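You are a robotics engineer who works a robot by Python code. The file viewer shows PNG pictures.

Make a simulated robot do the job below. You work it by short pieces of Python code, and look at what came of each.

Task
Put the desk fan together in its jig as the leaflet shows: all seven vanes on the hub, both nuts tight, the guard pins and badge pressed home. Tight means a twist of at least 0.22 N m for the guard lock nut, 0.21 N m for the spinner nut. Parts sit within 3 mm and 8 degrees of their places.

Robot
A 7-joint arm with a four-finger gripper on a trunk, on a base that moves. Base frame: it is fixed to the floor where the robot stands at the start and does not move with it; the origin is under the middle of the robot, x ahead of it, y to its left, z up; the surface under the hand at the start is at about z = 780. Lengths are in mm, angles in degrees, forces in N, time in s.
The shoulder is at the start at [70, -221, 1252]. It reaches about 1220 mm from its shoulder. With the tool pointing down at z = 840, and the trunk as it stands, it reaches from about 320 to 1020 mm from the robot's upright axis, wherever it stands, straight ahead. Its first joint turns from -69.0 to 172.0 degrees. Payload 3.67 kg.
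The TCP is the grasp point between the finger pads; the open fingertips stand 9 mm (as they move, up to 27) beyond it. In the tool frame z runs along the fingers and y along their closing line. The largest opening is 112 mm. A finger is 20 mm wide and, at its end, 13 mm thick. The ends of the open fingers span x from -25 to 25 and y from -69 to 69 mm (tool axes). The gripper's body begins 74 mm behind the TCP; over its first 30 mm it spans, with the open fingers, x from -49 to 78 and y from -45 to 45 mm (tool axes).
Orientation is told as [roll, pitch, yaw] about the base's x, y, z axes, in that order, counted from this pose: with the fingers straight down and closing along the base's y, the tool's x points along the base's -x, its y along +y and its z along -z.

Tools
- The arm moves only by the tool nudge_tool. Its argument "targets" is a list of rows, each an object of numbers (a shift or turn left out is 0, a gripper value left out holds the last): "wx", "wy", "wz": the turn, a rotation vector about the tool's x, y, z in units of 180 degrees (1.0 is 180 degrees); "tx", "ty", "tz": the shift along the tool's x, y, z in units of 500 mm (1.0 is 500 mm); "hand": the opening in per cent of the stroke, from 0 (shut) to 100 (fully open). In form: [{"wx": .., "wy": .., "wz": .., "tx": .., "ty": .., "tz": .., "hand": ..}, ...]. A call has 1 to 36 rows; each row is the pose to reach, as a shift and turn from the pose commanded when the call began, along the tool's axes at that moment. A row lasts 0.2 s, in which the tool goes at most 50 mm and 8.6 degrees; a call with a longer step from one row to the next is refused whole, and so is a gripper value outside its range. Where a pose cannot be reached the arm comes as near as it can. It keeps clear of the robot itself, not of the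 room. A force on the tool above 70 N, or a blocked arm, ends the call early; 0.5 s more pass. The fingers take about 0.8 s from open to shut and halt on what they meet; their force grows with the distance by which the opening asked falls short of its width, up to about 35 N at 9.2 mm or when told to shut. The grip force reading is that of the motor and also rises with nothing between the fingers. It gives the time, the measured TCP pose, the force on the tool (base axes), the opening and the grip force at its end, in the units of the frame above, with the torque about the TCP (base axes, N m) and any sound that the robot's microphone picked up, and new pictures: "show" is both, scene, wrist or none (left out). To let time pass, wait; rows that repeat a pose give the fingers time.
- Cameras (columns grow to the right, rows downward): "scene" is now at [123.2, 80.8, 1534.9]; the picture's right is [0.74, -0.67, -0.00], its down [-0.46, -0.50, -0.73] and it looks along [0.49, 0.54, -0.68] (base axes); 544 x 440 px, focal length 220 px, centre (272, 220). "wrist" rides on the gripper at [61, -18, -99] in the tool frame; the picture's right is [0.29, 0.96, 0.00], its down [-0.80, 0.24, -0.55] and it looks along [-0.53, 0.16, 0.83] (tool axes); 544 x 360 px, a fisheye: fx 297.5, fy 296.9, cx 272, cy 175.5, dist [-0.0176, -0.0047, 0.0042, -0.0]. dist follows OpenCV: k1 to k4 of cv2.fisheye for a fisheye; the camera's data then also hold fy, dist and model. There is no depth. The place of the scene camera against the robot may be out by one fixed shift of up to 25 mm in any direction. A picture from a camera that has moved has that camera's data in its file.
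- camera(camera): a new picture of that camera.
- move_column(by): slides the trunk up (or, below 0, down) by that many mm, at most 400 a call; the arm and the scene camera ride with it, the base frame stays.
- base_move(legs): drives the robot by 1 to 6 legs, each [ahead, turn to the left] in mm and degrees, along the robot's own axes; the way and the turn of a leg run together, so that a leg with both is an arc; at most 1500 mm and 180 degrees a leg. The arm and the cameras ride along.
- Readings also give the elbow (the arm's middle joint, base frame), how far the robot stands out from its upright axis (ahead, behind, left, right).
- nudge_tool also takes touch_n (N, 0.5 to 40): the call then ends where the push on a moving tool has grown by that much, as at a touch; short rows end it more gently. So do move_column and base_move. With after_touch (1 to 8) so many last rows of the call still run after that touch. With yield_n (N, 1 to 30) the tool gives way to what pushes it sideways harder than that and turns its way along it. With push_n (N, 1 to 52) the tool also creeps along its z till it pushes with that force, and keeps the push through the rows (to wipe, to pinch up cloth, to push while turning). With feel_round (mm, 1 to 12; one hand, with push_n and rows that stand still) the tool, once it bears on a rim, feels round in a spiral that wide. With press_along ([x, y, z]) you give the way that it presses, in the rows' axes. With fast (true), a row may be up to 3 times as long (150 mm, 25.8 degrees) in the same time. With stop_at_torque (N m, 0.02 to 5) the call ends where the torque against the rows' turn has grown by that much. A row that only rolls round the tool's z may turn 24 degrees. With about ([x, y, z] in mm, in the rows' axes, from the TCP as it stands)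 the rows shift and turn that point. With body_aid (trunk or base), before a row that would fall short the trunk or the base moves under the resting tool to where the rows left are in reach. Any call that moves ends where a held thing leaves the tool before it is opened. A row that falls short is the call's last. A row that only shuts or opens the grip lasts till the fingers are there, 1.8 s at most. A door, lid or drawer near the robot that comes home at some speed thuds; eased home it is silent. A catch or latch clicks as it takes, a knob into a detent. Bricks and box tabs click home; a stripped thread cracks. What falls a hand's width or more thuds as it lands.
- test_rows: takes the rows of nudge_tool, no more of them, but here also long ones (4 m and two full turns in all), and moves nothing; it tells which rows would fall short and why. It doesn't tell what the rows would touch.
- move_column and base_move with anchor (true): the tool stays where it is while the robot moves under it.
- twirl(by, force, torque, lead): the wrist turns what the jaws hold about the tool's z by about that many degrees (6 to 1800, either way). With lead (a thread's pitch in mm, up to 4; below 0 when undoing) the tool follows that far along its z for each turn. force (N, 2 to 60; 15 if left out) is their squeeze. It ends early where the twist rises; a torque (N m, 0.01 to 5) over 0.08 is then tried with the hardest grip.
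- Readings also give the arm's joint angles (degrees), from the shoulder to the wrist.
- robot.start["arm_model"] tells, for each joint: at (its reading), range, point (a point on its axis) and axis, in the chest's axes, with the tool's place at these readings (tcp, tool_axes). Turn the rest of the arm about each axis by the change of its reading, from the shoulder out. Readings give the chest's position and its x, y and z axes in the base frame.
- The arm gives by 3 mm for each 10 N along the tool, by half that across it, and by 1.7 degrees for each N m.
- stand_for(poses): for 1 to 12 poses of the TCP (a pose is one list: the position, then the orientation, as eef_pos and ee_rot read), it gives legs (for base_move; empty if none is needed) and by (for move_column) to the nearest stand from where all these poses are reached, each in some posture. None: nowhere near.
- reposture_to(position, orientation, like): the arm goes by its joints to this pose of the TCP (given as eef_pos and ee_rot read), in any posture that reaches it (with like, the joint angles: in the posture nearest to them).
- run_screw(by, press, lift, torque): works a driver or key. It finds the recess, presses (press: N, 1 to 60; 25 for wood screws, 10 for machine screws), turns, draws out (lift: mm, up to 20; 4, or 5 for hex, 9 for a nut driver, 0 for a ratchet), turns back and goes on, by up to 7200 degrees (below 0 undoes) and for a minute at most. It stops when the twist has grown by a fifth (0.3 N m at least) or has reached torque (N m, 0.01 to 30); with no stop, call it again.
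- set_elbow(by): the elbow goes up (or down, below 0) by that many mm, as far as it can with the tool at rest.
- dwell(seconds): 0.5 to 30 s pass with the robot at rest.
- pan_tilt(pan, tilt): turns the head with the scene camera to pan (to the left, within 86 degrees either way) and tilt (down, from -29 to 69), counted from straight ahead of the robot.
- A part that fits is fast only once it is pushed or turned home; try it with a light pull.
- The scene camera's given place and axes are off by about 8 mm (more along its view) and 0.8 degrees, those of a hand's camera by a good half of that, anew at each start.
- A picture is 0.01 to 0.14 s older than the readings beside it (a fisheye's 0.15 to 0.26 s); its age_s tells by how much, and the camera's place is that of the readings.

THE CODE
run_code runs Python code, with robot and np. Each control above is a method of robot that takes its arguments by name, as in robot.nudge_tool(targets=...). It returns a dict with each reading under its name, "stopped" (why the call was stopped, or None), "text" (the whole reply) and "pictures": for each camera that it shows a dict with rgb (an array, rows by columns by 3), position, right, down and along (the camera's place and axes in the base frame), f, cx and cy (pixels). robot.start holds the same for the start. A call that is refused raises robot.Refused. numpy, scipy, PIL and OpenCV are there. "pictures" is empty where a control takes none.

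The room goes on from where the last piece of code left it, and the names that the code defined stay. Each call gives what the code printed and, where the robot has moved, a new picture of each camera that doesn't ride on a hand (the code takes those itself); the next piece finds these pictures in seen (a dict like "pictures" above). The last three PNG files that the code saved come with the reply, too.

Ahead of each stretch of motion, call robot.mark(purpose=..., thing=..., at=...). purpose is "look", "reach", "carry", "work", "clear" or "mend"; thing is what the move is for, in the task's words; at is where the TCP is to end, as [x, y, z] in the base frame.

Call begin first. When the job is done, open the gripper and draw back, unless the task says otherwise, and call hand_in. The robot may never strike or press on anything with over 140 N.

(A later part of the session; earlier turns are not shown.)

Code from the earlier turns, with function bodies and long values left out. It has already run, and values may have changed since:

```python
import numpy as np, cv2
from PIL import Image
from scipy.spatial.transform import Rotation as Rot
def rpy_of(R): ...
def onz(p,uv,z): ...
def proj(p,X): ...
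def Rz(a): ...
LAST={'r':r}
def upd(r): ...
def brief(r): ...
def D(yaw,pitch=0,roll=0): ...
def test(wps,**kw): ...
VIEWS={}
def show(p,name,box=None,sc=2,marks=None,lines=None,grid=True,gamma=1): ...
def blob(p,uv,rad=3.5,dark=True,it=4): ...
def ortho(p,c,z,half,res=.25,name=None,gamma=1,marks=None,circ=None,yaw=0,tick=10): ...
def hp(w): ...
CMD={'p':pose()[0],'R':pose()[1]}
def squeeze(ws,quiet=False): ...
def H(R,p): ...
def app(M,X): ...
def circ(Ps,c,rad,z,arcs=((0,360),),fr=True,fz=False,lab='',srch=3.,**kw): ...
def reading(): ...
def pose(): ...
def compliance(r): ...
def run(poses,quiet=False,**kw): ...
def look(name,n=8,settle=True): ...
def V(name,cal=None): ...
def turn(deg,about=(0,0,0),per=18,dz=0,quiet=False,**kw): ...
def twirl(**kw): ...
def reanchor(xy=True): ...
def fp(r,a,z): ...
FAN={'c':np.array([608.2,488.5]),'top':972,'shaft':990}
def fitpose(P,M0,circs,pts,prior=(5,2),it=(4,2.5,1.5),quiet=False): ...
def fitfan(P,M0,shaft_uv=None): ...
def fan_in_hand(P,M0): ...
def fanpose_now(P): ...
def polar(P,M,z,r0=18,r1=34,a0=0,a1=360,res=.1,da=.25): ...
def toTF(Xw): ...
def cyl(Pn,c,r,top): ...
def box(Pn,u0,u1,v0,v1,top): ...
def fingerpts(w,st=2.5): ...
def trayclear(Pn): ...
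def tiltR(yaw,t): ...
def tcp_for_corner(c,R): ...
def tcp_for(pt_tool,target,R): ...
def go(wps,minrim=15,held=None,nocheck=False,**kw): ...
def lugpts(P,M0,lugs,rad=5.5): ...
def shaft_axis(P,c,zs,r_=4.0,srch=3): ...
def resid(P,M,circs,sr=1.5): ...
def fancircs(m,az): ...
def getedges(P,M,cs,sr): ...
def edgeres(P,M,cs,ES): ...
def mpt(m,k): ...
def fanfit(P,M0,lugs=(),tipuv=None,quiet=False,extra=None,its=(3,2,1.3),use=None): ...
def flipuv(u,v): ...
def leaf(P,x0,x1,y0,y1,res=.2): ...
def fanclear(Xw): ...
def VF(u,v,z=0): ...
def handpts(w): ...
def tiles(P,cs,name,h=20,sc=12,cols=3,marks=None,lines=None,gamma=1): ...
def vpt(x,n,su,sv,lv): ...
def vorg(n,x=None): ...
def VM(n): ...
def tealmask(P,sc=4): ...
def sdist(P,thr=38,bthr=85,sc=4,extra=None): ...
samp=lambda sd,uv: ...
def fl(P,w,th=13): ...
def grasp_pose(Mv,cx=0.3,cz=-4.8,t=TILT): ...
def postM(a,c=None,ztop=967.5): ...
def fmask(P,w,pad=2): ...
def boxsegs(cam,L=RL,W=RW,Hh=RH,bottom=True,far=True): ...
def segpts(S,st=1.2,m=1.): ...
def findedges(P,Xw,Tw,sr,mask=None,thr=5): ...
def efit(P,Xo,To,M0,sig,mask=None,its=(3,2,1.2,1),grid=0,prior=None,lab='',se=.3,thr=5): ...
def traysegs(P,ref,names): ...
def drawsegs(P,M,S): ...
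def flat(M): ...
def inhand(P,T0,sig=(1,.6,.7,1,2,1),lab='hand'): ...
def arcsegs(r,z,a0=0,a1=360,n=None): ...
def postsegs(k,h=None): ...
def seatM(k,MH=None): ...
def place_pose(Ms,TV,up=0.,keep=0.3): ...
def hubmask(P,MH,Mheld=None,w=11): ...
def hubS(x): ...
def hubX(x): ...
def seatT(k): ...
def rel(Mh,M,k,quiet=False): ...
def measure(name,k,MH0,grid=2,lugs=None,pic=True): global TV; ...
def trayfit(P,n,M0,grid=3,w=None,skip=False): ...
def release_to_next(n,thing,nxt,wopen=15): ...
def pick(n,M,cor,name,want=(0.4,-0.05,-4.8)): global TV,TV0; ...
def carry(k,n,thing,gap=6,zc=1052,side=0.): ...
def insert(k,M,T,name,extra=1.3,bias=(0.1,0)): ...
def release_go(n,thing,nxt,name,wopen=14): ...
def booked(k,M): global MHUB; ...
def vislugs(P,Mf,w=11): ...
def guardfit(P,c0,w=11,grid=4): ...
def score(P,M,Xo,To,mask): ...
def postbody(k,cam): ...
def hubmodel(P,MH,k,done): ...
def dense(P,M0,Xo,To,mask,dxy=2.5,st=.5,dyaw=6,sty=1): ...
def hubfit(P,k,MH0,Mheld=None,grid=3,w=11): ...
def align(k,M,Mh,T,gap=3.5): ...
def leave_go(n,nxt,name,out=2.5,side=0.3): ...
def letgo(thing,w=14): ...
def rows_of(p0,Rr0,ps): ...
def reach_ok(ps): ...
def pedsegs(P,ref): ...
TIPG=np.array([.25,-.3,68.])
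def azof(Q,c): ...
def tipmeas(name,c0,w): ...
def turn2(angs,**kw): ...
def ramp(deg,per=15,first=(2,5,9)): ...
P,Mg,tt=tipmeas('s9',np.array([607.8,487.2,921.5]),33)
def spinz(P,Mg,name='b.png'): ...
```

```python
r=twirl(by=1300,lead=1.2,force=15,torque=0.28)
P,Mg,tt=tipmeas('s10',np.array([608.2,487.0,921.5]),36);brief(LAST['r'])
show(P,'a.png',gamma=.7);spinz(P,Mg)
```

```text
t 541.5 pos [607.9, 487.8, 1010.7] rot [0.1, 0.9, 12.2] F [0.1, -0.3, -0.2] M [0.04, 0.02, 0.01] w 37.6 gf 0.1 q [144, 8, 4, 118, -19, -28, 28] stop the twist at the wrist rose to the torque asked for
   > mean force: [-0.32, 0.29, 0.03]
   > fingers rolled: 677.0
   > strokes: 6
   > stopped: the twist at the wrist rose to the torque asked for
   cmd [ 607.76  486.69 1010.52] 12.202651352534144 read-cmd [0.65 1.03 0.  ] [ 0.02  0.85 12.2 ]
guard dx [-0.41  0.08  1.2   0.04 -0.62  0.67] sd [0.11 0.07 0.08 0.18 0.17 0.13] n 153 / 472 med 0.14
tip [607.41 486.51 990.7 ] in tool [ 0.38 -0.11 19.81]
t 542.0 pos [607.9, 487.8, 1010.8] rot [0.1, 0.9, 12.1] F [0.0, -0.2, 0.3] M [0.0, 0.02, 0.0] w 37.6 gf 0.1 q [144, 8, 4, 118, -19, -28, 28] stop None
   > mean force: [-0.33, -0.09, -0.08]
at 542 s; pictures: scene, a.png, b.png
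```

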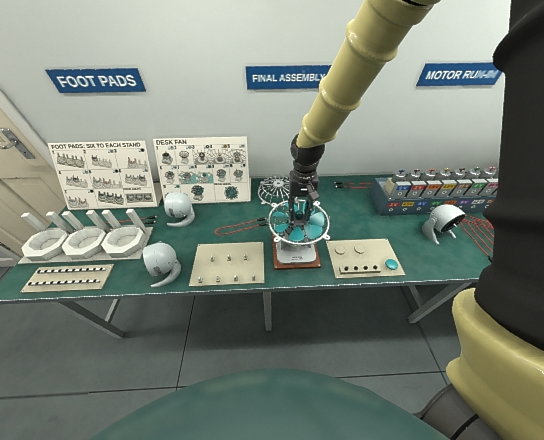

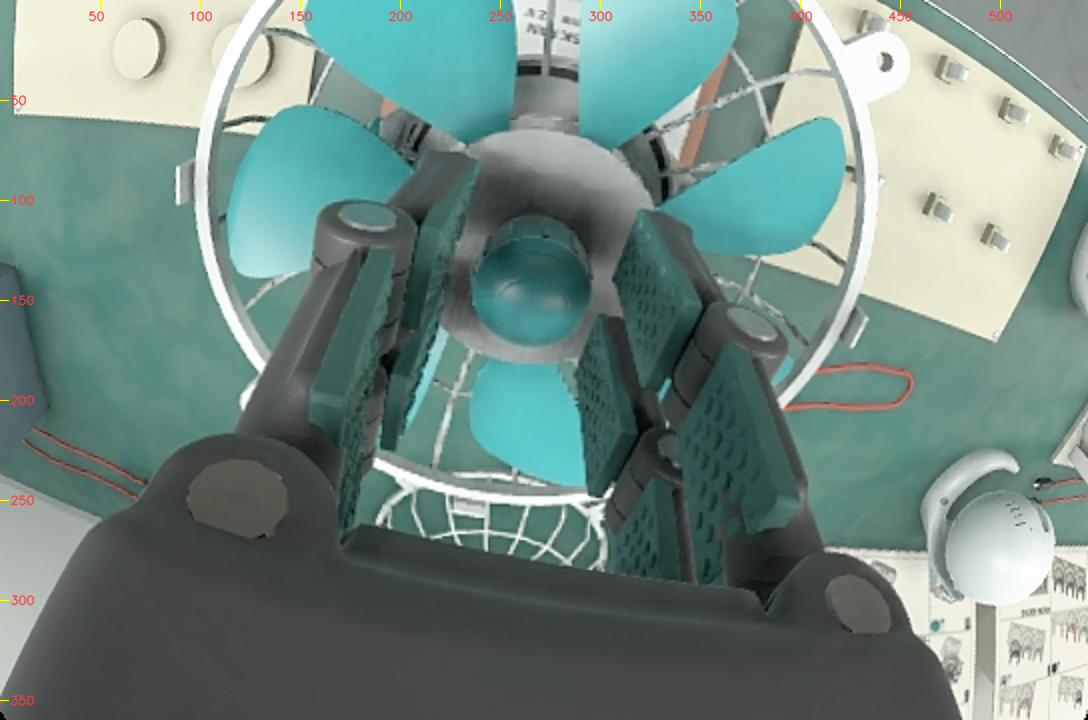

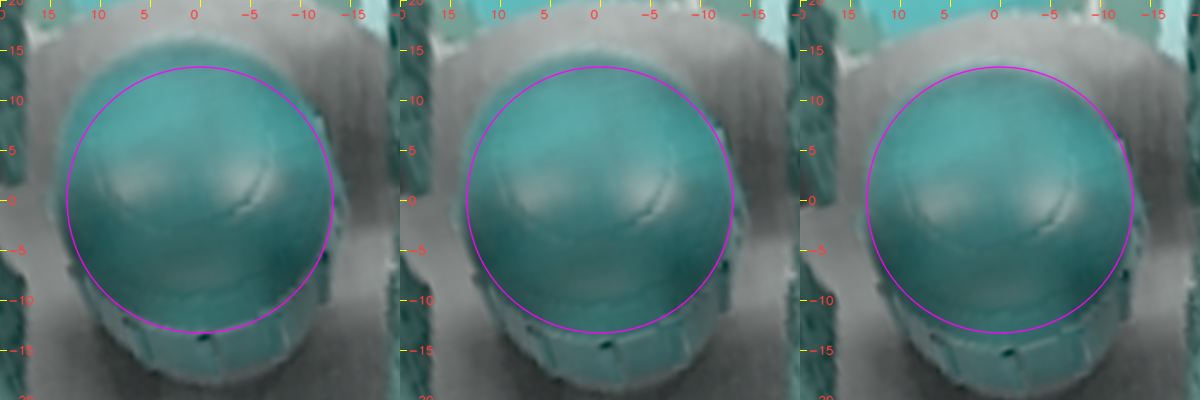

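```python
p,R=pose();r=run([(p,R,hp(28)),(p,R,hp(21)),(p,R,hp(13))])
r0=upd(robot.dwell(seconds=0.5));print(r0['moment'],r0['text'].split('mean force')[-1][:30])
Q0=look('s11',settle=False)
r=turn(9,per=0.25,stop_at_torque=0.26)
Q1=look('s12');brief(LAST['r'])
T_=[]
for Q in(Q0,Q1):
    show(Q,'t.png',box=(225,95,305,180),sc=7,gamma=.55);T_.append(np.array(Image.open('t.png')))
Image.fromarray(np.hstack(T_)).save('b.png')
```

```text
t 543.4 pos [607.4, 488.1, 1011.2] rot [0.0, 0.9, 12.3] F [-1.8, -0.1, 0.7] M [-0.04, -0.01, 0.03] w 25.1 gf 33.4 q [144, 8, 4, 118, -19, -28, 28] stop None
   > mean force: [-0.64, 0.04, 0.27]
   > joints allow a turn about the tool's z of: [130.0, -240.0]
   cmd [ 607.76  486.69 1010.52] [0.0, 0.0, 12.2] read-cmd [0.07, 1.69, 0.48, -0.11, 0.85, 0.13]
[0.08, 0.09, 0.0] : [-1.21, 0.35, 0.6]
moment: [
t 545.6 pos [607.5, 488.1, 1011.2] rot [0.0, 0.9, 11.6] F [-0.7, 2.4, 0.6] M [-0.13, 0.04, 0.01] w 25.1 gf 32.9 q [144, 8, 4, 118, -19, -28, 29] stop stopped in row 5: the torque grew by the amount asked; the commanded pose is now the measured one
   > joints allow a turn about the tool's z of: [130.0, -240.0]
   > stopped in row 5: the torque grew by the amount asked; the commanded pose is now the measured one
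   turned 0.6 cmd [ 607.76  486.69 1010.52] [0.0, 0.0, 11.65] read-cmd [0.47 1.22 0.28]
t 546.1 pos [607.5, 488.1, 1011.2] rot [0.0, 0.9, 11.6] F [-2.2, 0.1, 0.5] M [0.22, 0.02, -0.17] w 25.1 gf 33.1 q [144, 8, 4, 118, -19, -28, 29] stop None
   > mean force: [-1.07, 1.27, 0.89]
at 546 s; pictures: scene, t.png, b.png
```

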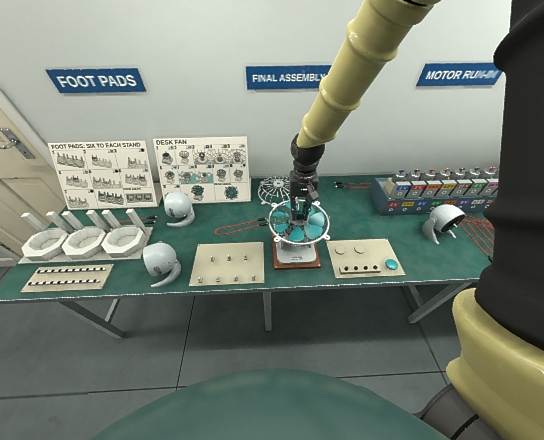

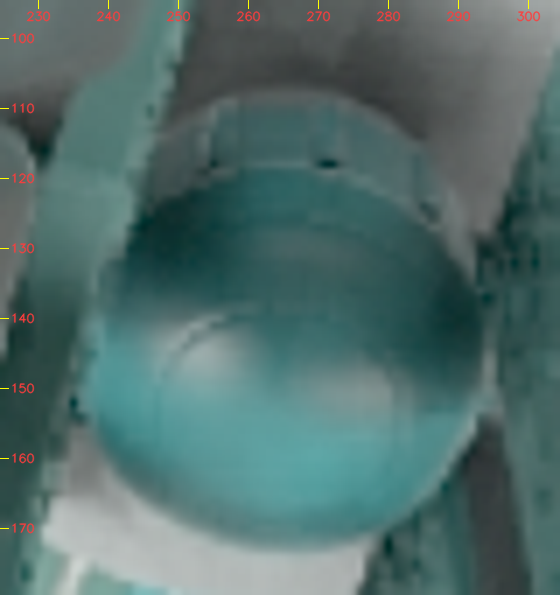

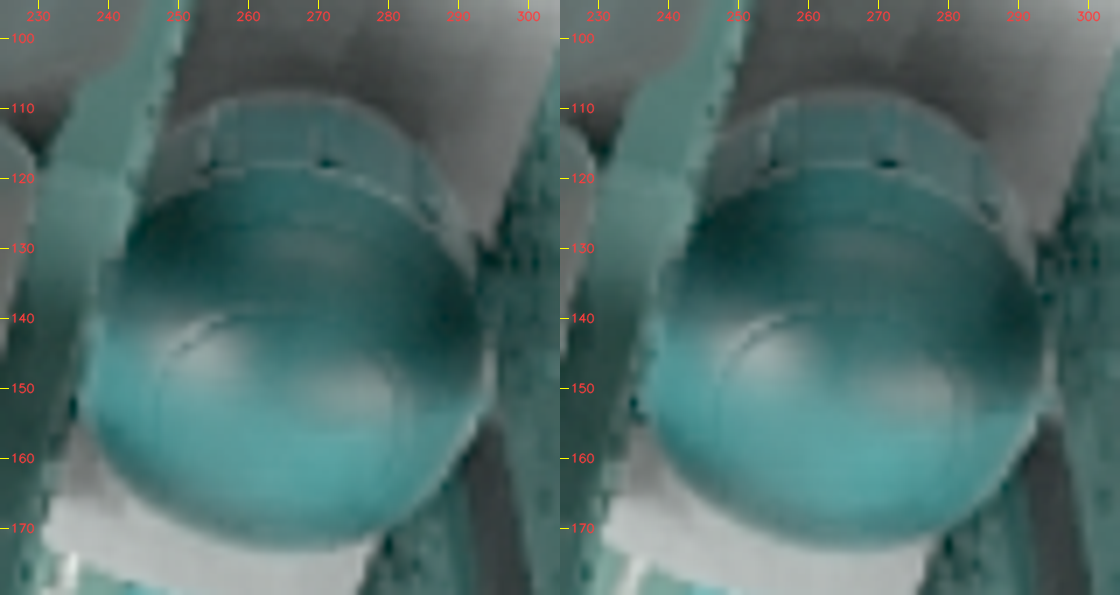

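```python
def sampleM(n=6):
    Ms=[];Fs=[]
    for i in range(n):
        r=upd(robot.dwell(seconds=0.5));Ms.append(r['moment']);Fs.append(r['ft_force'])
    Ms=np.array(Ms);print('Mz',Ms[:,2],'mean',Ms.mean(0),'F',np.mean(Fs,0),'yaw',r['ee_rot'][2]);return r
r=turn(1.5,per=0.5)
r=sampleM(6);print(r['text'])
```

```text
t 547.4 pos [607.6, 488.1, 1011.2] rot [0.2, 1.0, 10.9] F [0.2, 1.0, 3.7] M [-0.04, 0.04, 0.23] w 25.1 gf 33.2 q [144, 8, 4, 118, -18, -28, 29] stop None
   > joints allow a turn about the tool's z of: [120.0, -240.0]
   turned 1.5 cmd [ 607.76  486.69 1010.52] [0.0, 0.0, 10.15] read-cmd [ 1.2   0.87 -0.01]
Mz [0.25 0.13 0.01 0.19 0.07 0.09] mean [-0.06  0.02  0.12] F [-1.18  1.    3.37] yaw 10.5
clock: 550.5
eef_pos: [607.6, 488.0, 1011.2]
ee_rot: [0.2, 1.0, 10.5]
ft_force: [-1.3, -0.7, 3.8]
mean force: [-1.05, 1.52, 3.37]
moment: [-0.1, -0.06, 0.09]
gripper_width: 25.1
grip_force: 33.1
joint angles: [143.9, 7.8, 4.3, 118.4, -18.3, -27.8, 29.3]
elbow: [417.1, 333.4, 1644.3]
trunk travel left (down, up): [-697.0, 143.0]
robot x, y, heading: [-68.3, 430.3, 24.6]
stands out: [710.0, 280.0, 300.0, 356.0]
chest position: [-71.4, 430.2, 1249.1]
chest axes: [[0.91, 0.4146, 0.0], [-0.4146, 0.91, 0.0001], [0.0, -0.0002, 1.0]]
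head pan, tilt: [-12.0, 48.0]
at 550 s; pictures: scene
```

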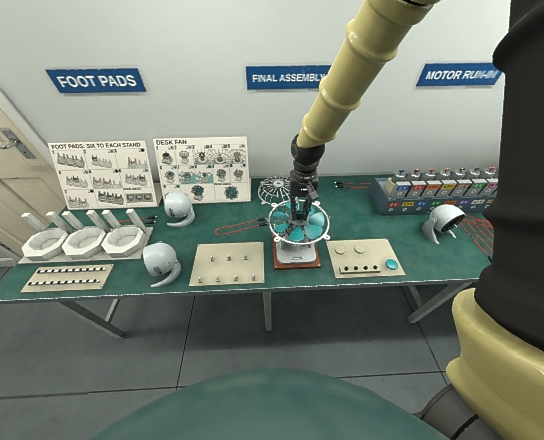

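```python
p,R=pose();R2=R@Rz(10.5)
r=run([(p,R,hp(24)),(p,R,hp(31)),(p,R@Rz(5),hp(31)),(p,R2,hp(31)),(p,R2,hp(27)),(p,R2,hp(21)),(p,R2,hp(16.5))])
r=sampleM(3);Q0=look('s13',settle=False)
show(Q0,'b.png',box=(225,95,305,180),sc=7,gamma=.55);print(r['gripper_width'],r['grip_force'])
```

```text
t 552.6 pos [607.8, 487.8, 1011.1] rot [0.0, 1.1, -0.4] F [-1.8, 1.1, 0.5] M [-0.03, -0.02, -0.02] w 25.1 gf 31.4 q [144, 6, 3, 118, -13, -27, 36] stop None
   > mean force: [-0.43, 0.95, 0.55]
   > joints allow a turn about the tool's z of: [110.0, -250.0]
   cmd [ 607.76  486.69 1010.52] [0.0, 0.0, -0.35] read-cmd [1.0, 1.47, 0.82, 0.06, 1.05, 0.02]
Mz [-0.05  0.01 -0.04] mean [ 0.1   0.06 -0.03] F [-2.1   0.27  0.43] yaw -0.4
25.1 30.2
at 554 s; pictures: scene, b.png
```

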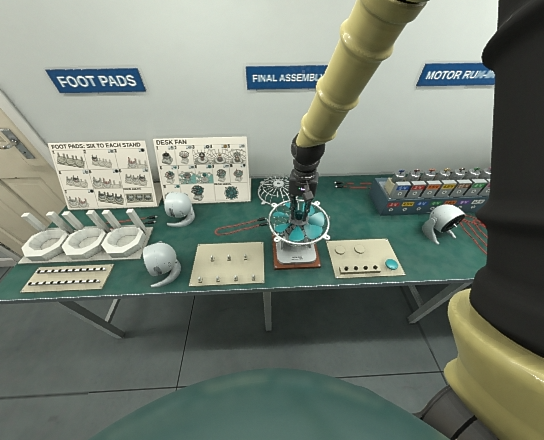

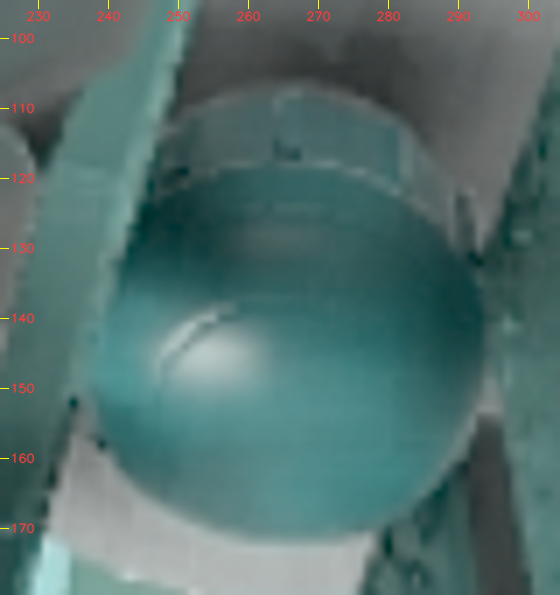

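```python
for i in range(4):
    r=turn(1.5,per=0.75,quiet=True);m0=r['moment'][2];r2=upd(robot.dwell(seconds=0.5))
    print(i,'Mz',m0,r2['moment'][2],'yaw',r['ee_rot'][2],r2['ee_rot'][2],'cmd',round(rpy_of(CMD['R'])[2],2),'F',r2['ft_force'],'w',r2['gripper_width'])
    if min(m0,r2['moment'][2])>0.26 or max(m0,r2['moment'][2])>0.4:break
Q1=look('s14',settle=False)
for Q in(Q0,Q1):
    Mq,_=guardfit(Q,[607.8,486.8,922.3],w=25,grid=2);print('guard yaw rel hand',np.degrees(np.arctan2(Mq[1,0],Mq[0,0]))-rpy_of(Q['Rt'])[2])
T_=[]
for Q in(Q0,Q1):
    show(Q,'t.png',box=(225,95,305,180),sc=7,gamma=.55);T_.append(np.array(Image.open('t.png')))
Image.fromarray(np.hstack(T_)).save('b.png')
```

```text
0 Mz 0.26 0.17 yaw -1.0 -1.0 cmd -1.85 F [1.2, 0.6, 3.0] w 24.9
1 Mz 0.35 0.25 yaw -2.3 -2.5 cmd -3.35 F [-1.0, -0.2, 6.8] w 24.9
2 Mz 0.42 0.3 yaw -4.0 -4.2 cmd -4.85 F [-1.6, -0.8, 3.7] w 24.9
guard dx [ 0.39 -0.25 -0.12 -0.16 -0.33  0.01] sd [0.14 0.07 0.09 0.17 0.23 0.29] n 105 / 472 med 0.12
guard yaw rel hand 15.410020641439358
guard dx [ 0.31 -0.19 -0.13 -0.16 -0.51 -0.47] sd [0.12 0.07 0.08 0.17 0.19 0.14] n 122 / 472 med 0.12
guard yaw rel hand 19.43013881092369
at 557 s; pictures: scene, t.png, b.png
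```

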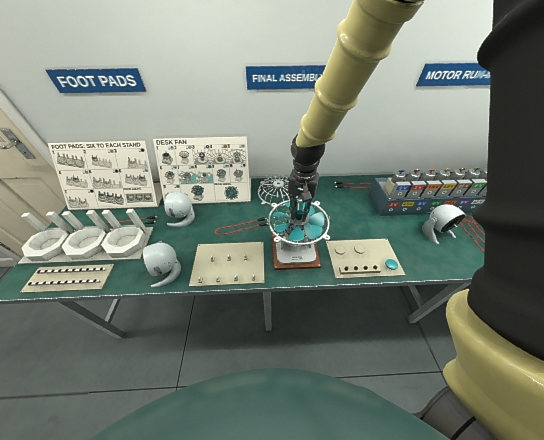

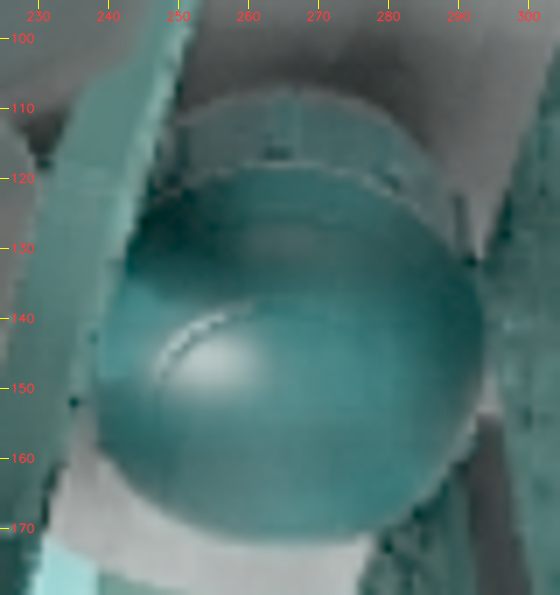

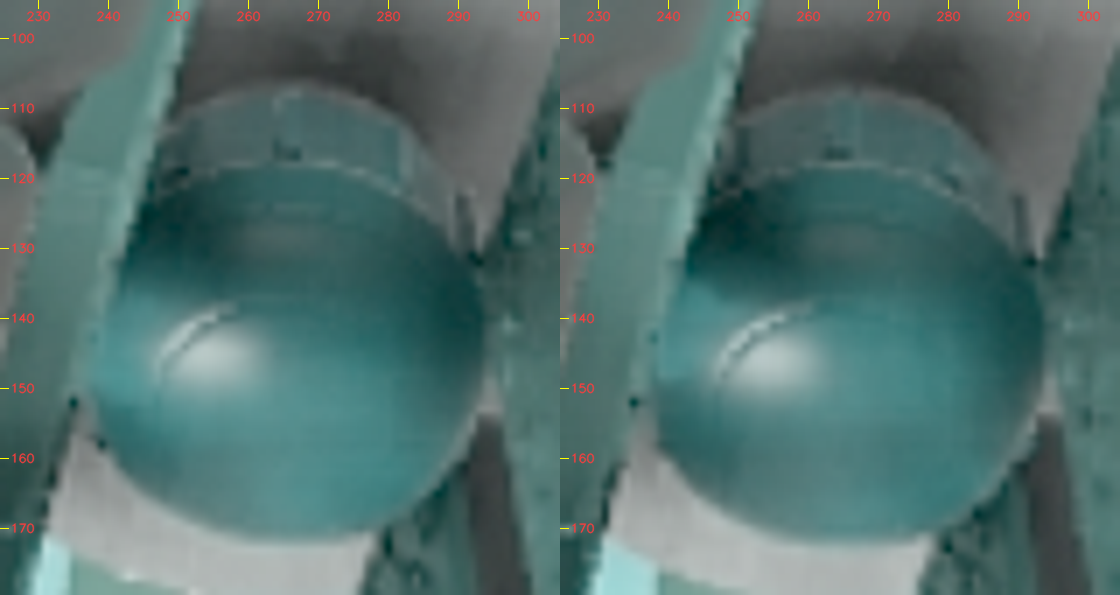

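```python
fc=np.array([948.5,625.3,838.]);T_=[];L=[]
for nm in VIEWS:
    Q=V(nm);uv=proj(Q,fc);dd=np.linalg.norm(Q['position']-fc)
    if 15<uv[0]<530 and 15<uv[1]<300 and dd<480 and not fmask(Q,Q.get('w',112) or 112,0)[int(uv[1]),int(uv[0])]:L.append((round(dd),nm,round(azof(Q,fc))))
print(sorted(L))
for nm in('l2','l1','s9','v34'):
    Q=V(nm);uv=proj(Q,fc);show(Q,'t.png',box=(uv[0]-35,uv[1]-40,uv[0]+35,uv[1]+30),sc=8,gamma=1.2);T_.append(np.array(Image.open('t.png')))
Image.fromarray(np.vstack([np.hstack(T_[:2]),np.hstack(T_[2:])])).save('a.png')
p,R=pose()
for y in(-30,15,60):
    print(y,end=' ');test([(np.r_[p[:2],1070],R),(np.r_[fc[:2],1070],D(y)),(np.r_[fc[:2],856],D(y))])
```

```text
[(398, 'l2', 141), (444, 'f2', -156), (453, 'v13', -151), (456, 'f8', -150), (458, 'f7', -149), (459, 'f4', -150), (460, 'f5', -149), (461, 'f6', -149), (465, 'f3', -149), (465, 'v12', -150), (473, 's9', -167), (474, 's8', -167), (477, 'v37', -162), (478, 'v35', -162), (478, 'v36', -162)]
-30 16 rows; every row is in reach
15 16 rows; every row is in reach
60 16 rows; every row is in reach
at 557 s; pictures: scene, t.png, a.png
```

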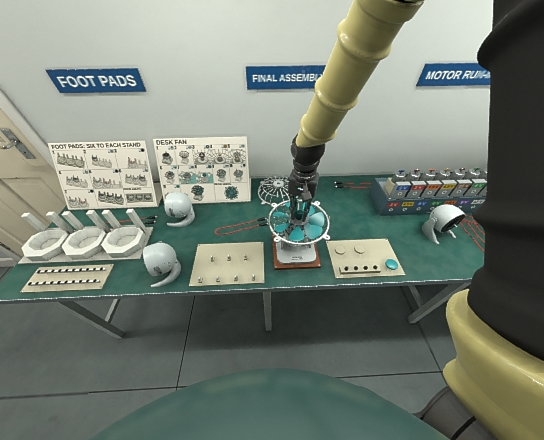

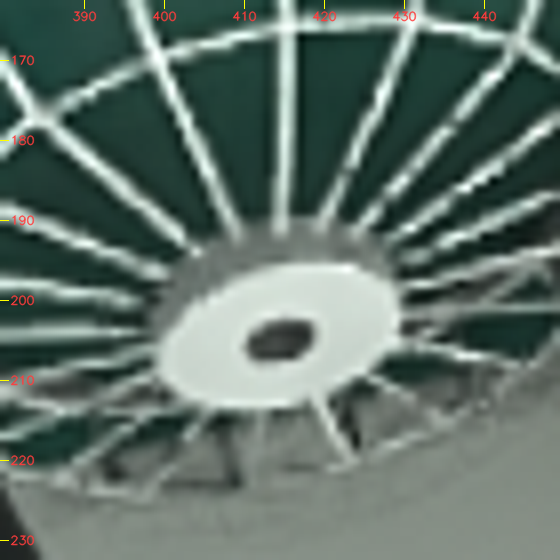

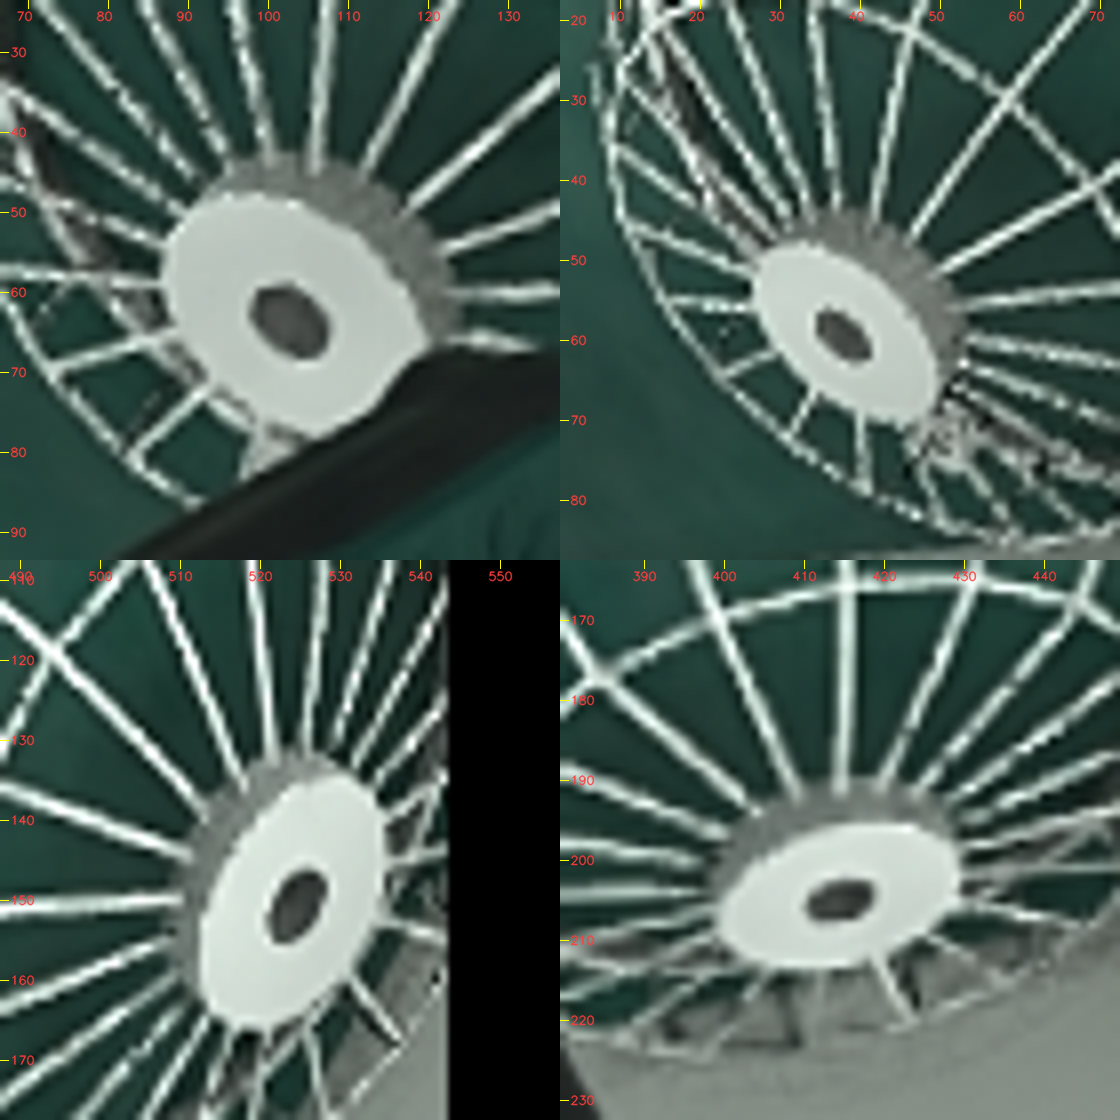

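```python
FAN['shaft']=1004
p,R=pose();robot.mark(purpose='clear',thing='spinner nut',at=[float(p[0]),float(p[1]),1050.])
r=squeeze([36]);reanchor();p,R=pose()
tg=np.r_[fc[:2],878.]
robot.mark(purpose='reach',thing='front guard',at=[948.5,625.3,857.])
r=go([(np.r_[p[:2],1055],R),(np.r_[p[:2]+.62*(fc[:2]-p[:2]),1045],D(-20),hp(64)),(np.r_[fc[:2],960],D(-28),hp(64)),(tg,D(-28),hp(64))],rnd=25,endstep=5)
P=look('q1');show(P,'a.png');ortho(P,fc,838,45,res=.1,name='b.png',yaw=-28)
```

```text
t 558.7 pos [607.9, 487.4, 1010.7] rot [0.0, 1.0, -4.2] F [0.4, 0.5, 0.1] M [0.01, -0.01, -0.03] w 35.4 gf 0.0 q [144, 5, 2, 118, -12, -27, 38] stop None
   > mean force: [-0.71, 0.7, 0.12]
   > joints allow a turn about the tool's z of: [110.0, -260.0]
15 rows; clearance rim/stand/shaft [53.21 64.97 12.26] at end [169.9  182.91 275.9 ] lowest 854.9
t 562.3 pos [950.0, 622.3, 874.9] rot [-0.5, 0.1, -28.4] F [-0.3, -0.6, 0.1] M [0.0, 0.01, 0.02] w 63.8 gf 0.0 q [102, 2, 0, 45, -1, -58, 52] stop None
   > joints allow a turn about the tool's z of: [130.0, -240.0]
   cmd [948.5 625.3 878. ] [0.0, 0.0, -28.0] read-cmd [1.1, -2.98, -2.45, -0.4, 0.21, -0.41]
at 563 s; pictures: scene, a.png, b.png
```

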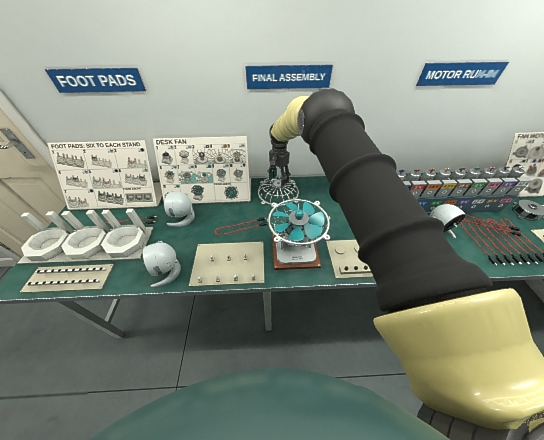

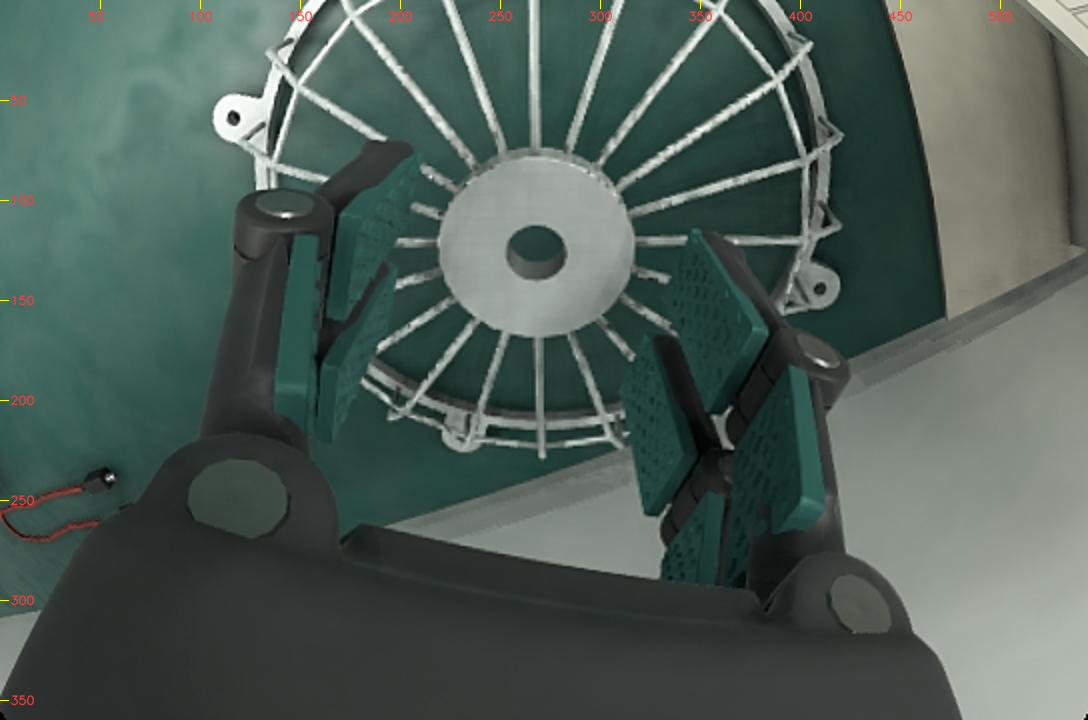

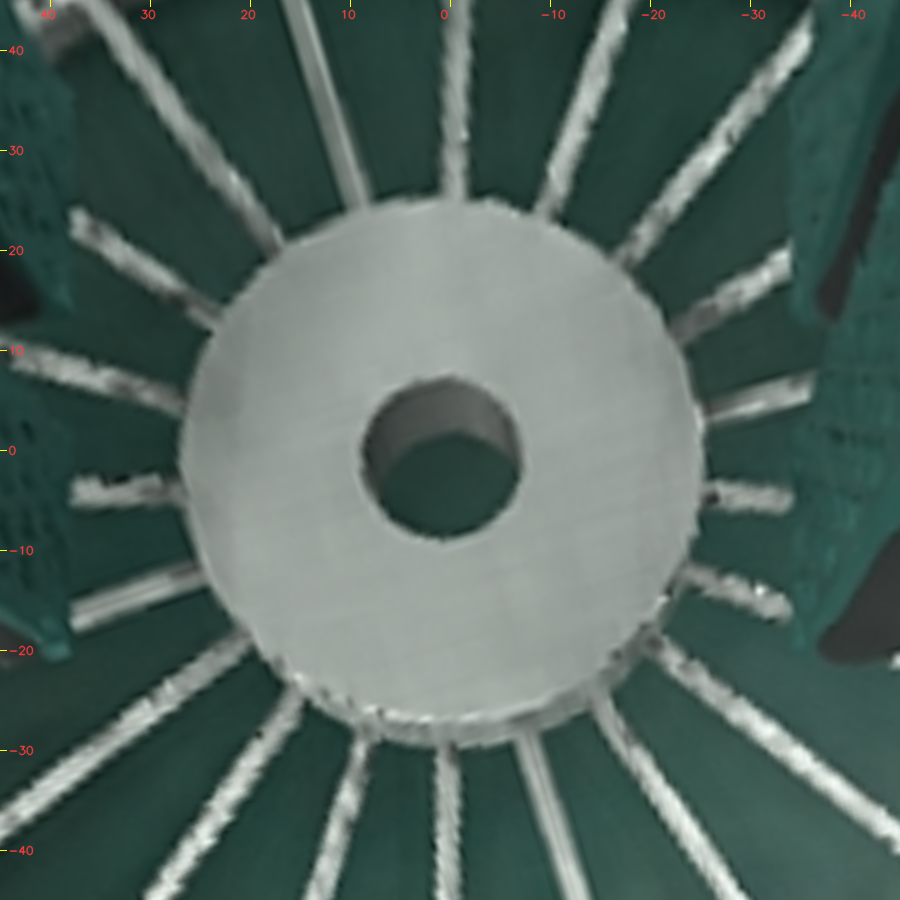

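```python
FG=dict(rb=26.,rh=8.05,hb=52.5)
def fgsegs(g=None,rim=True):
    g=g or FG
    S=arcsegs(g['rb'],g['hb'],0,360,48)+arcsegs(g['rh'],g['hb'],0,360,24)
    for a in(45,135,225,315):
        c=fp(114,a,0);S+=[(s+c,e+c) for s,e in arcsegs(2.7,0,0,360,12)]*3+[(s+c,e+c) for s,e in arcsegs(9,0,a-80,a+80,10)]
    return np.array(S)
uvL=[blob(P,(116.5,58.5),4),blob(P,(410,144),4)]
for z in(785,786,787,788,789): 
    a_,b_=onz(P,uvL[0],z),onz(P,uvL[1],z);print(z,np.linalg.norm(a_-b_),(a_+b_)/2,np.degrees(np.arctan2(*(b_-a_)[1::-1])))
for z in(838,840,842):circ(P,fc[:2],8,z,sign=1,lab='hole');circ(P,fc[:2],26,z,arcs=((-100,50),),sign=-1,lab='boss')
tiles(P,[(120,60),(405,144),(232,215)],'a.png',h=22,sc=10)
```

```text
785 233.53338968579644 [948.55 627.51 785.  ] 61.30641682040897
786 232.3510187163823 [948.24 627.58 786.  ] 61.30641682040895
787 231.168647746968 [947.92 627.65 787.  ] 61.30641682040895
788 229.98627677755354 [947.6  627.72 788.  ] 61.306416820408955
789 228.80390580813935 [947.29 627.79 789.  ] 61.30641682040897
hole c [948.11, 626.4] r 8.02 z 838.00 n 91 med 0.06
boss c [948.27, 626.37] r 25.98 z 838.00 n 38 med 0.07
hole c [947.25, 626.61] r 7.91 z 840.00 n 91 med 0.05
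boss c [947.41, 626.57] r 25.62 z 840.00 n 38 med 0.07
hole c [946.39, 626.82] r 7.80 z 842.00 n 91 med 0.05
boss c [940.45, 624.68] r 31.46 z 842.00 n 26 med 0.26
at 563 s; pictures: t.png, a.png
```

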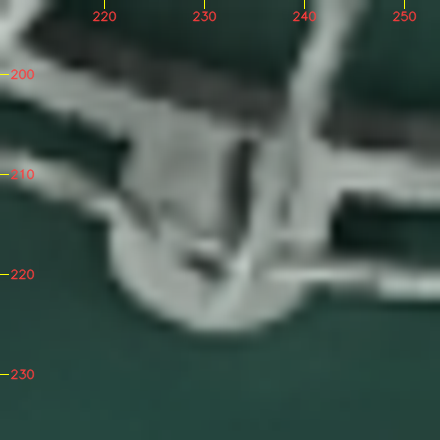

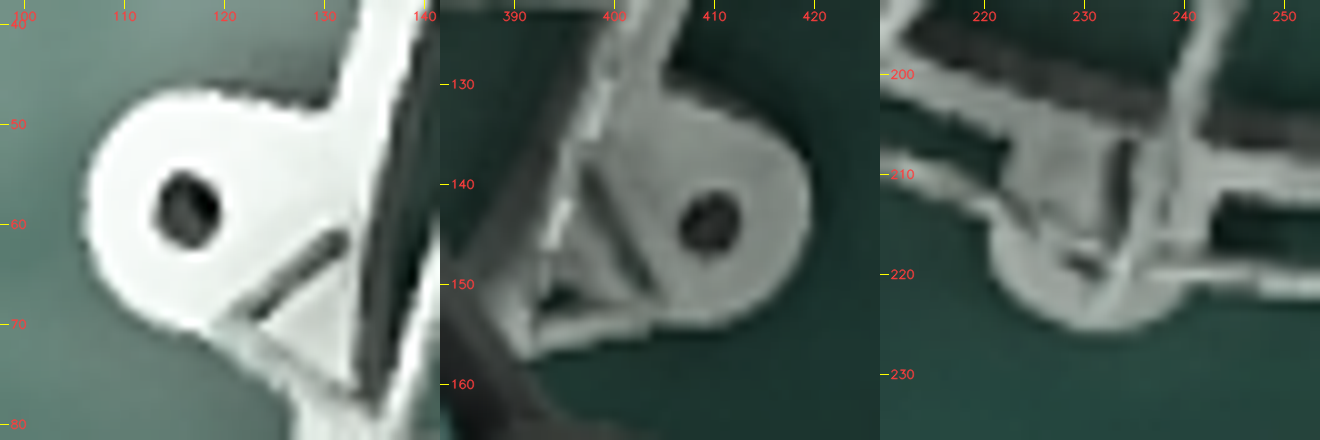

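```python
tg=np.array([947.2,626.6,859.6])
r=go([(tg,D(-28),hp(59))],step=7,endstep=2,touch_n=5)
P=look('q2')
def fgmeas(P,guess=None,quiet=False):
    """front guard pose from the two side lugs and the boss hole"""
    M0=guess
    uv=[blob(P,proj(P,app(M0,fp(114,a,0))),4.5) for a in(45,225)]
    zs=np.arange(M0[2,3]-8,M0[2,3]+8,.05);ds=[abs(np.linalg.norm(onz(P,uv[0],z)-onz(P,uv[1],z))-228) for z in zs];z=zs[int(np.argmin(ds))]
    a_,b_=onz(P,uv[0],z),onz(P,uv[1],z);M=H(Rz(np.degrees(np.arctan2(*(a_-b_)[1::-1]))-45),(a_+b_)/2)
    if not quiet:print('front guard',M[:3,3],'yaw',round(np.degrees(np.arctan2(M[1,0],M[0,0])),2),'uv',uv)
    return M
MF=fgmeas(P,H(Rz(16.3),[947.1,627.8,789.7]))
for hb in(50,51,52):c=circ(P,fc[:2],8,MF[2,3]+hb,sign=1,lab='hole');print(P['Rt'].T@(np.r_[c[:2],c[3]]-P['tcp']))
show(P,'a.png')
```

```text
5 rows; clearance rim/stand/shaft [169.37 180.57 275.37] at end [169.37 180.57 275.37] lowest 835.7
t 564.2 pos [949.4, 624.0, 858.1] rot [-0.5, 0.1, -28.4] F [0.8, 0.2, 0.5] M [-0.05, -0.01, -0.04] w 58.5 gf 0.1 q [101, 2, 0, 44, -1, -57, 52] stop None
   > joints allow a turn about the tool's z of: [130.0, -240.0]
   cmd [947.2 626.6 859.6] [0.0, 0.0, -28.0] read-cmd [2.16, -2.37, -1.71, -0.37, 0.26, -0.39]
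front guard [947.1 627.7 788.4] yaw 16.28 uv [array([416.23, 156.61]), array([103.76,  66.47])]
hole c [947.33, 626.34] r 7.94 z 838.40 n 91 med 0.05
[-0.24 -0.17 21.2 ]
hole c [946.83, 626.47] r 7.87 z 839.40 n 91 med 0.05
[ 0.26 -0.29 20.2 ]
hole c [946.33, 626.6] r 7.81 z 840.40 n 91 med 0.06
[ 0.77 -0.41 19.2 ]
at 565 s; pictures: scene, a.png
```

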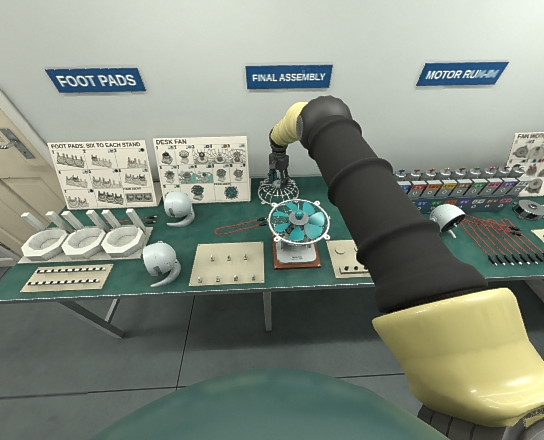

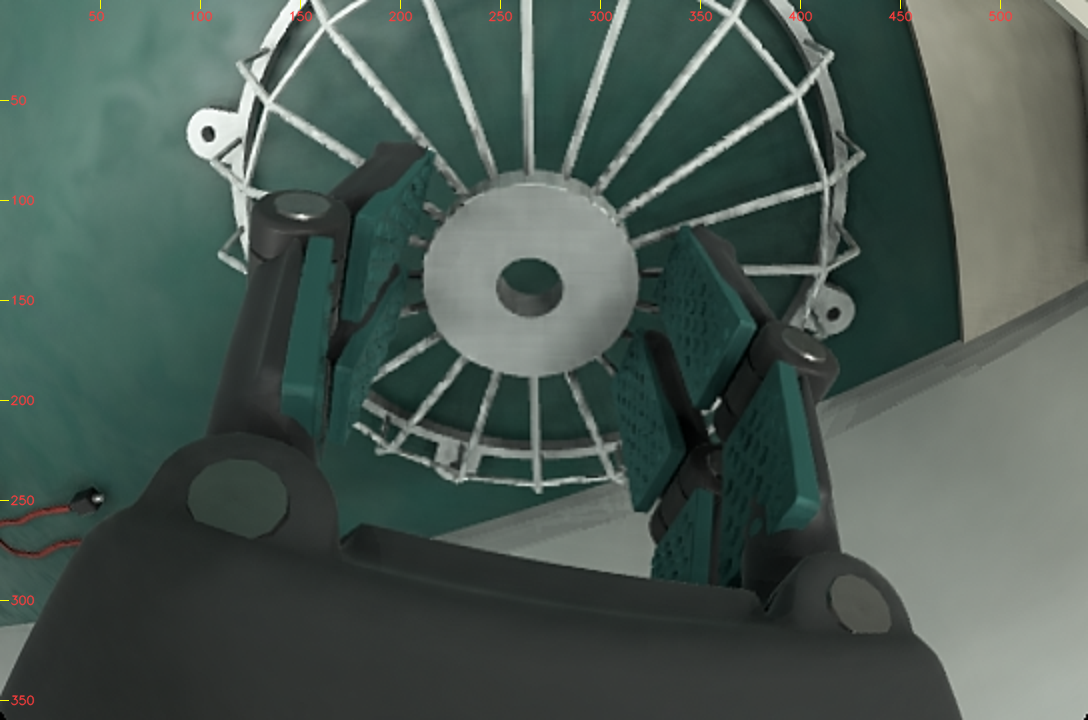

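```python
p,R=pose();d=np.array([0,0,-1.9])
r=run([(p+d,R,hp(55)),(p+d,R,hp(50)),(p+d,R,hp(46)),(p+d,R,hp(42.5))])
P=look('q3',settle=False);MF=fgmeas(P,MF)
for hb in(50,51):c=circ(P,fc[:2],8,MF[2,3]+hb,sign=1,lab='hole');print(P['Rt'].T@(np.r_[c[:2],c[3]]-P['tcp']))
TF3=np.linalg.inv(H(P['Rt'],P['tcp']))@MF;print(TF3[:3,3])
show(P,'a.png')
```

```text
t 566.1 pos [947.8, 623.8, 857.6] rot [-0.2, 0.0, -28.5] F [-0.4, 0.8, 1.7] M [0.43, -0.12, 0.09] w 50.2 gf 27.1 q [101, 2, 0, 44, -1, -57, 52] stop None
   > mean force: [-0.52, 0.02, 3.1]
   > joints allow a turn about the tool's z of: [130.0, -240.0]
   cmd [947.2 626.6 857.7] [0.0, 0.0, -28.0] read-cmd [0.59, -2.51, -0.25, -0.19, 0.07, -0.42]
front guard [947.36 627.23 787.3 ] yaw 16.39 uv [array([416.23, 157.3 ]), array([102.73,  67.65])]
hole c [947.85, 626.17] r 7.96 z 837.30 n 91 med 0.05
[-0.77 -0.07 20.4 ]
hole c [947.34, 626.3] r 7.89 z 838.30 n 91 med 0.05
[-0.26 -0.2  19.4 ]
[ 0.16  0.63 70.4 ]
at 566 s; pictures: scene, a.png
```

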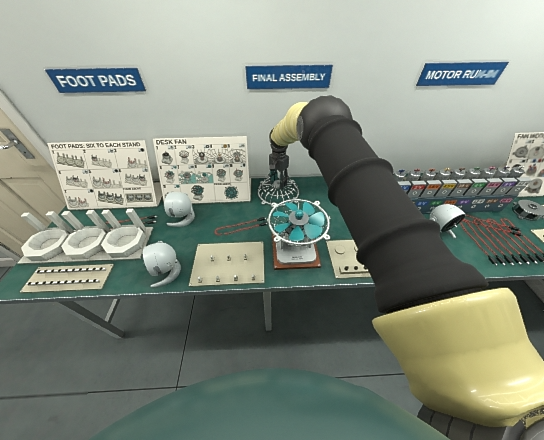

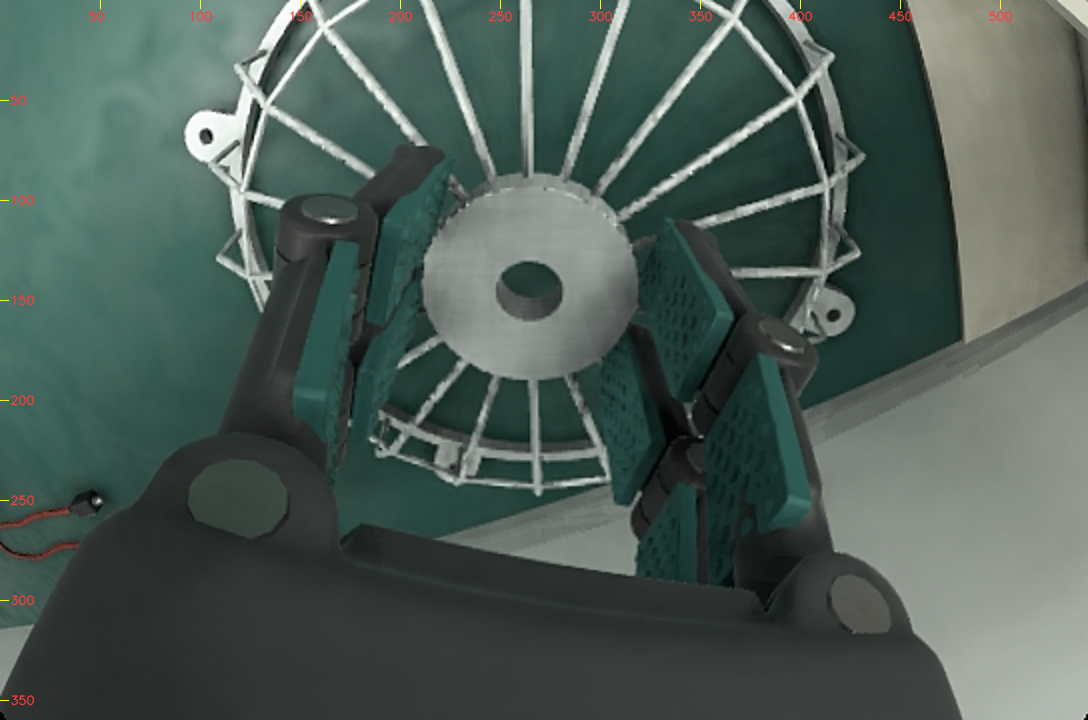

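```python
robot.mark(purpose='carry',thing='front guard',at=[607.8,486.8,1039.])
p,R=pose();r=run([(p+[0,0,z],R) for z in(2,6,13,23,33,40)])
P=look('q4');MF=fgmeas(P,H(P['Rt'],P['tcp'])@TF3);TF4=np.linalg.inv(H(P['Rt'],P['tcp']))@MF;print(TF4[:3,3]);brief(LAST['r'])
show(P,'a.png')
```

```text
t 567.8 pos [947.9, 625.3, 896.3] rot [-0.3, 0.0, -28.5] F [0.9, -0.1, -0.8] M [0.0, -0.01, -0.01] w 50.2 gf 27.6 q [104, 2, 0, 46, -1, -58, 52] stop None
   > joints allow a turn about the tool's z of: [130.0, -240.0]
   cmd [947.2 626.6 897.7] [0.0, 0.0, -28.0] read-cmd [1.53, -1.93, -0.95, -0.27, 0.1, -0.42]
front guard [947.25 627.03 827.45] yaw 16.42 uv [array([416.11, 157.25]), array([102.33,  67.73])]
[ 0.16  0.4  70.25]
t 568.3 pos [948.1, 625.3, 896.0] rot [-0.3, 0.0, -28.5] F [-0.4, 0.0, -0.1] M [-0.01, 0.05, -0.01] w 50.2 gf 26.8 q [104, 2, 0, 46, -1, -58, 52] stop None
   > mean force: [0.24, -0.29, -1.09]
at 568 s; pictures: scene, a.png
```

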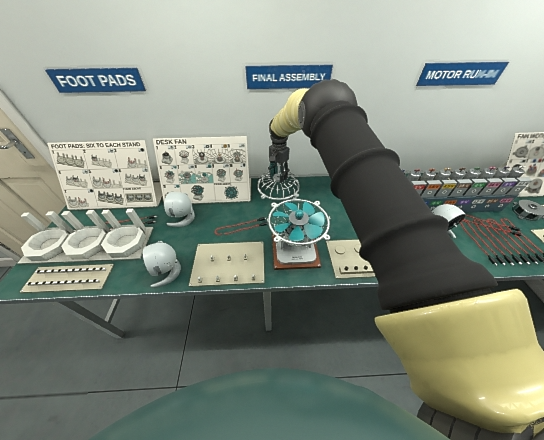

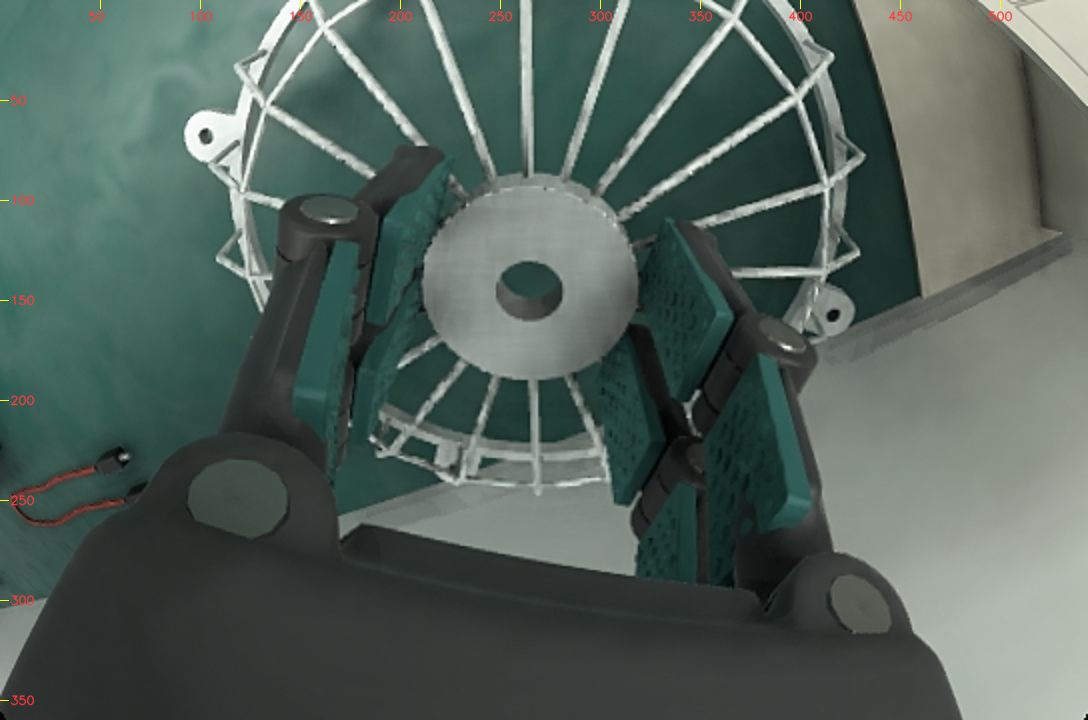

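```python
GPTS=np.array([(r_*np.cos(a),r_*np.sin(a),76.5) for a in np.radians(np.arange(0,360,4)) for r_ in(99,104)]+[app(TF4,fp(r_,a,-6)) for a in(45,135,225,315) for r_ in(110,117,123)])
p,R=pose();tg=np.array([607.8,486.6,1061.]);Rp=D(-29.3)
wps=[(np.r_[p[:2],1102],R),(np.r_[tg[:2],1102],Rp),(tg,Rp)]
r=go(wps,held=GPTS,rnd=35,endstep=4,minrim=8)
P=look('q5');MF=fgmeas(P,H(P['Rt'],P['tcp'])@TF4)
show(P,'a.png');tiles(P,[(110,62),(410,152),(228,222)],'b.png',h=26,sc=9)
```

```text
18 rows; clearance rim/stand/shaft [12.5 59.5 21.5] at end [12.5  59.5  37.06] lowest 827.4
t 572.3 pos [607.8, 488.0, 1059.6] rot [-0.4, -0.1, -29.7] F [0.1, 0.7, -0.6] M [-0.01, 0.02, -0.01] w 50.2 gf 27.0 q [149, 1, 0, 119, -2, -31, 55] stop None
   > joints allow a turn about the tool's z of: [70.0, -280.0]
   cmd [ 607.8  486.6 1061. ] [0.0, 0.0, -29.3] read-cmd [0.45, 1.77, -0.51, -0.35, 0.1, -0.35]
front guard [607.86 486.87 990.95] yaw 15.18 uv [array([416.08, 157.29]), array([102.02,  68.06])]
at 573 s; pictures: scene, a.png, t.png, b.png
```

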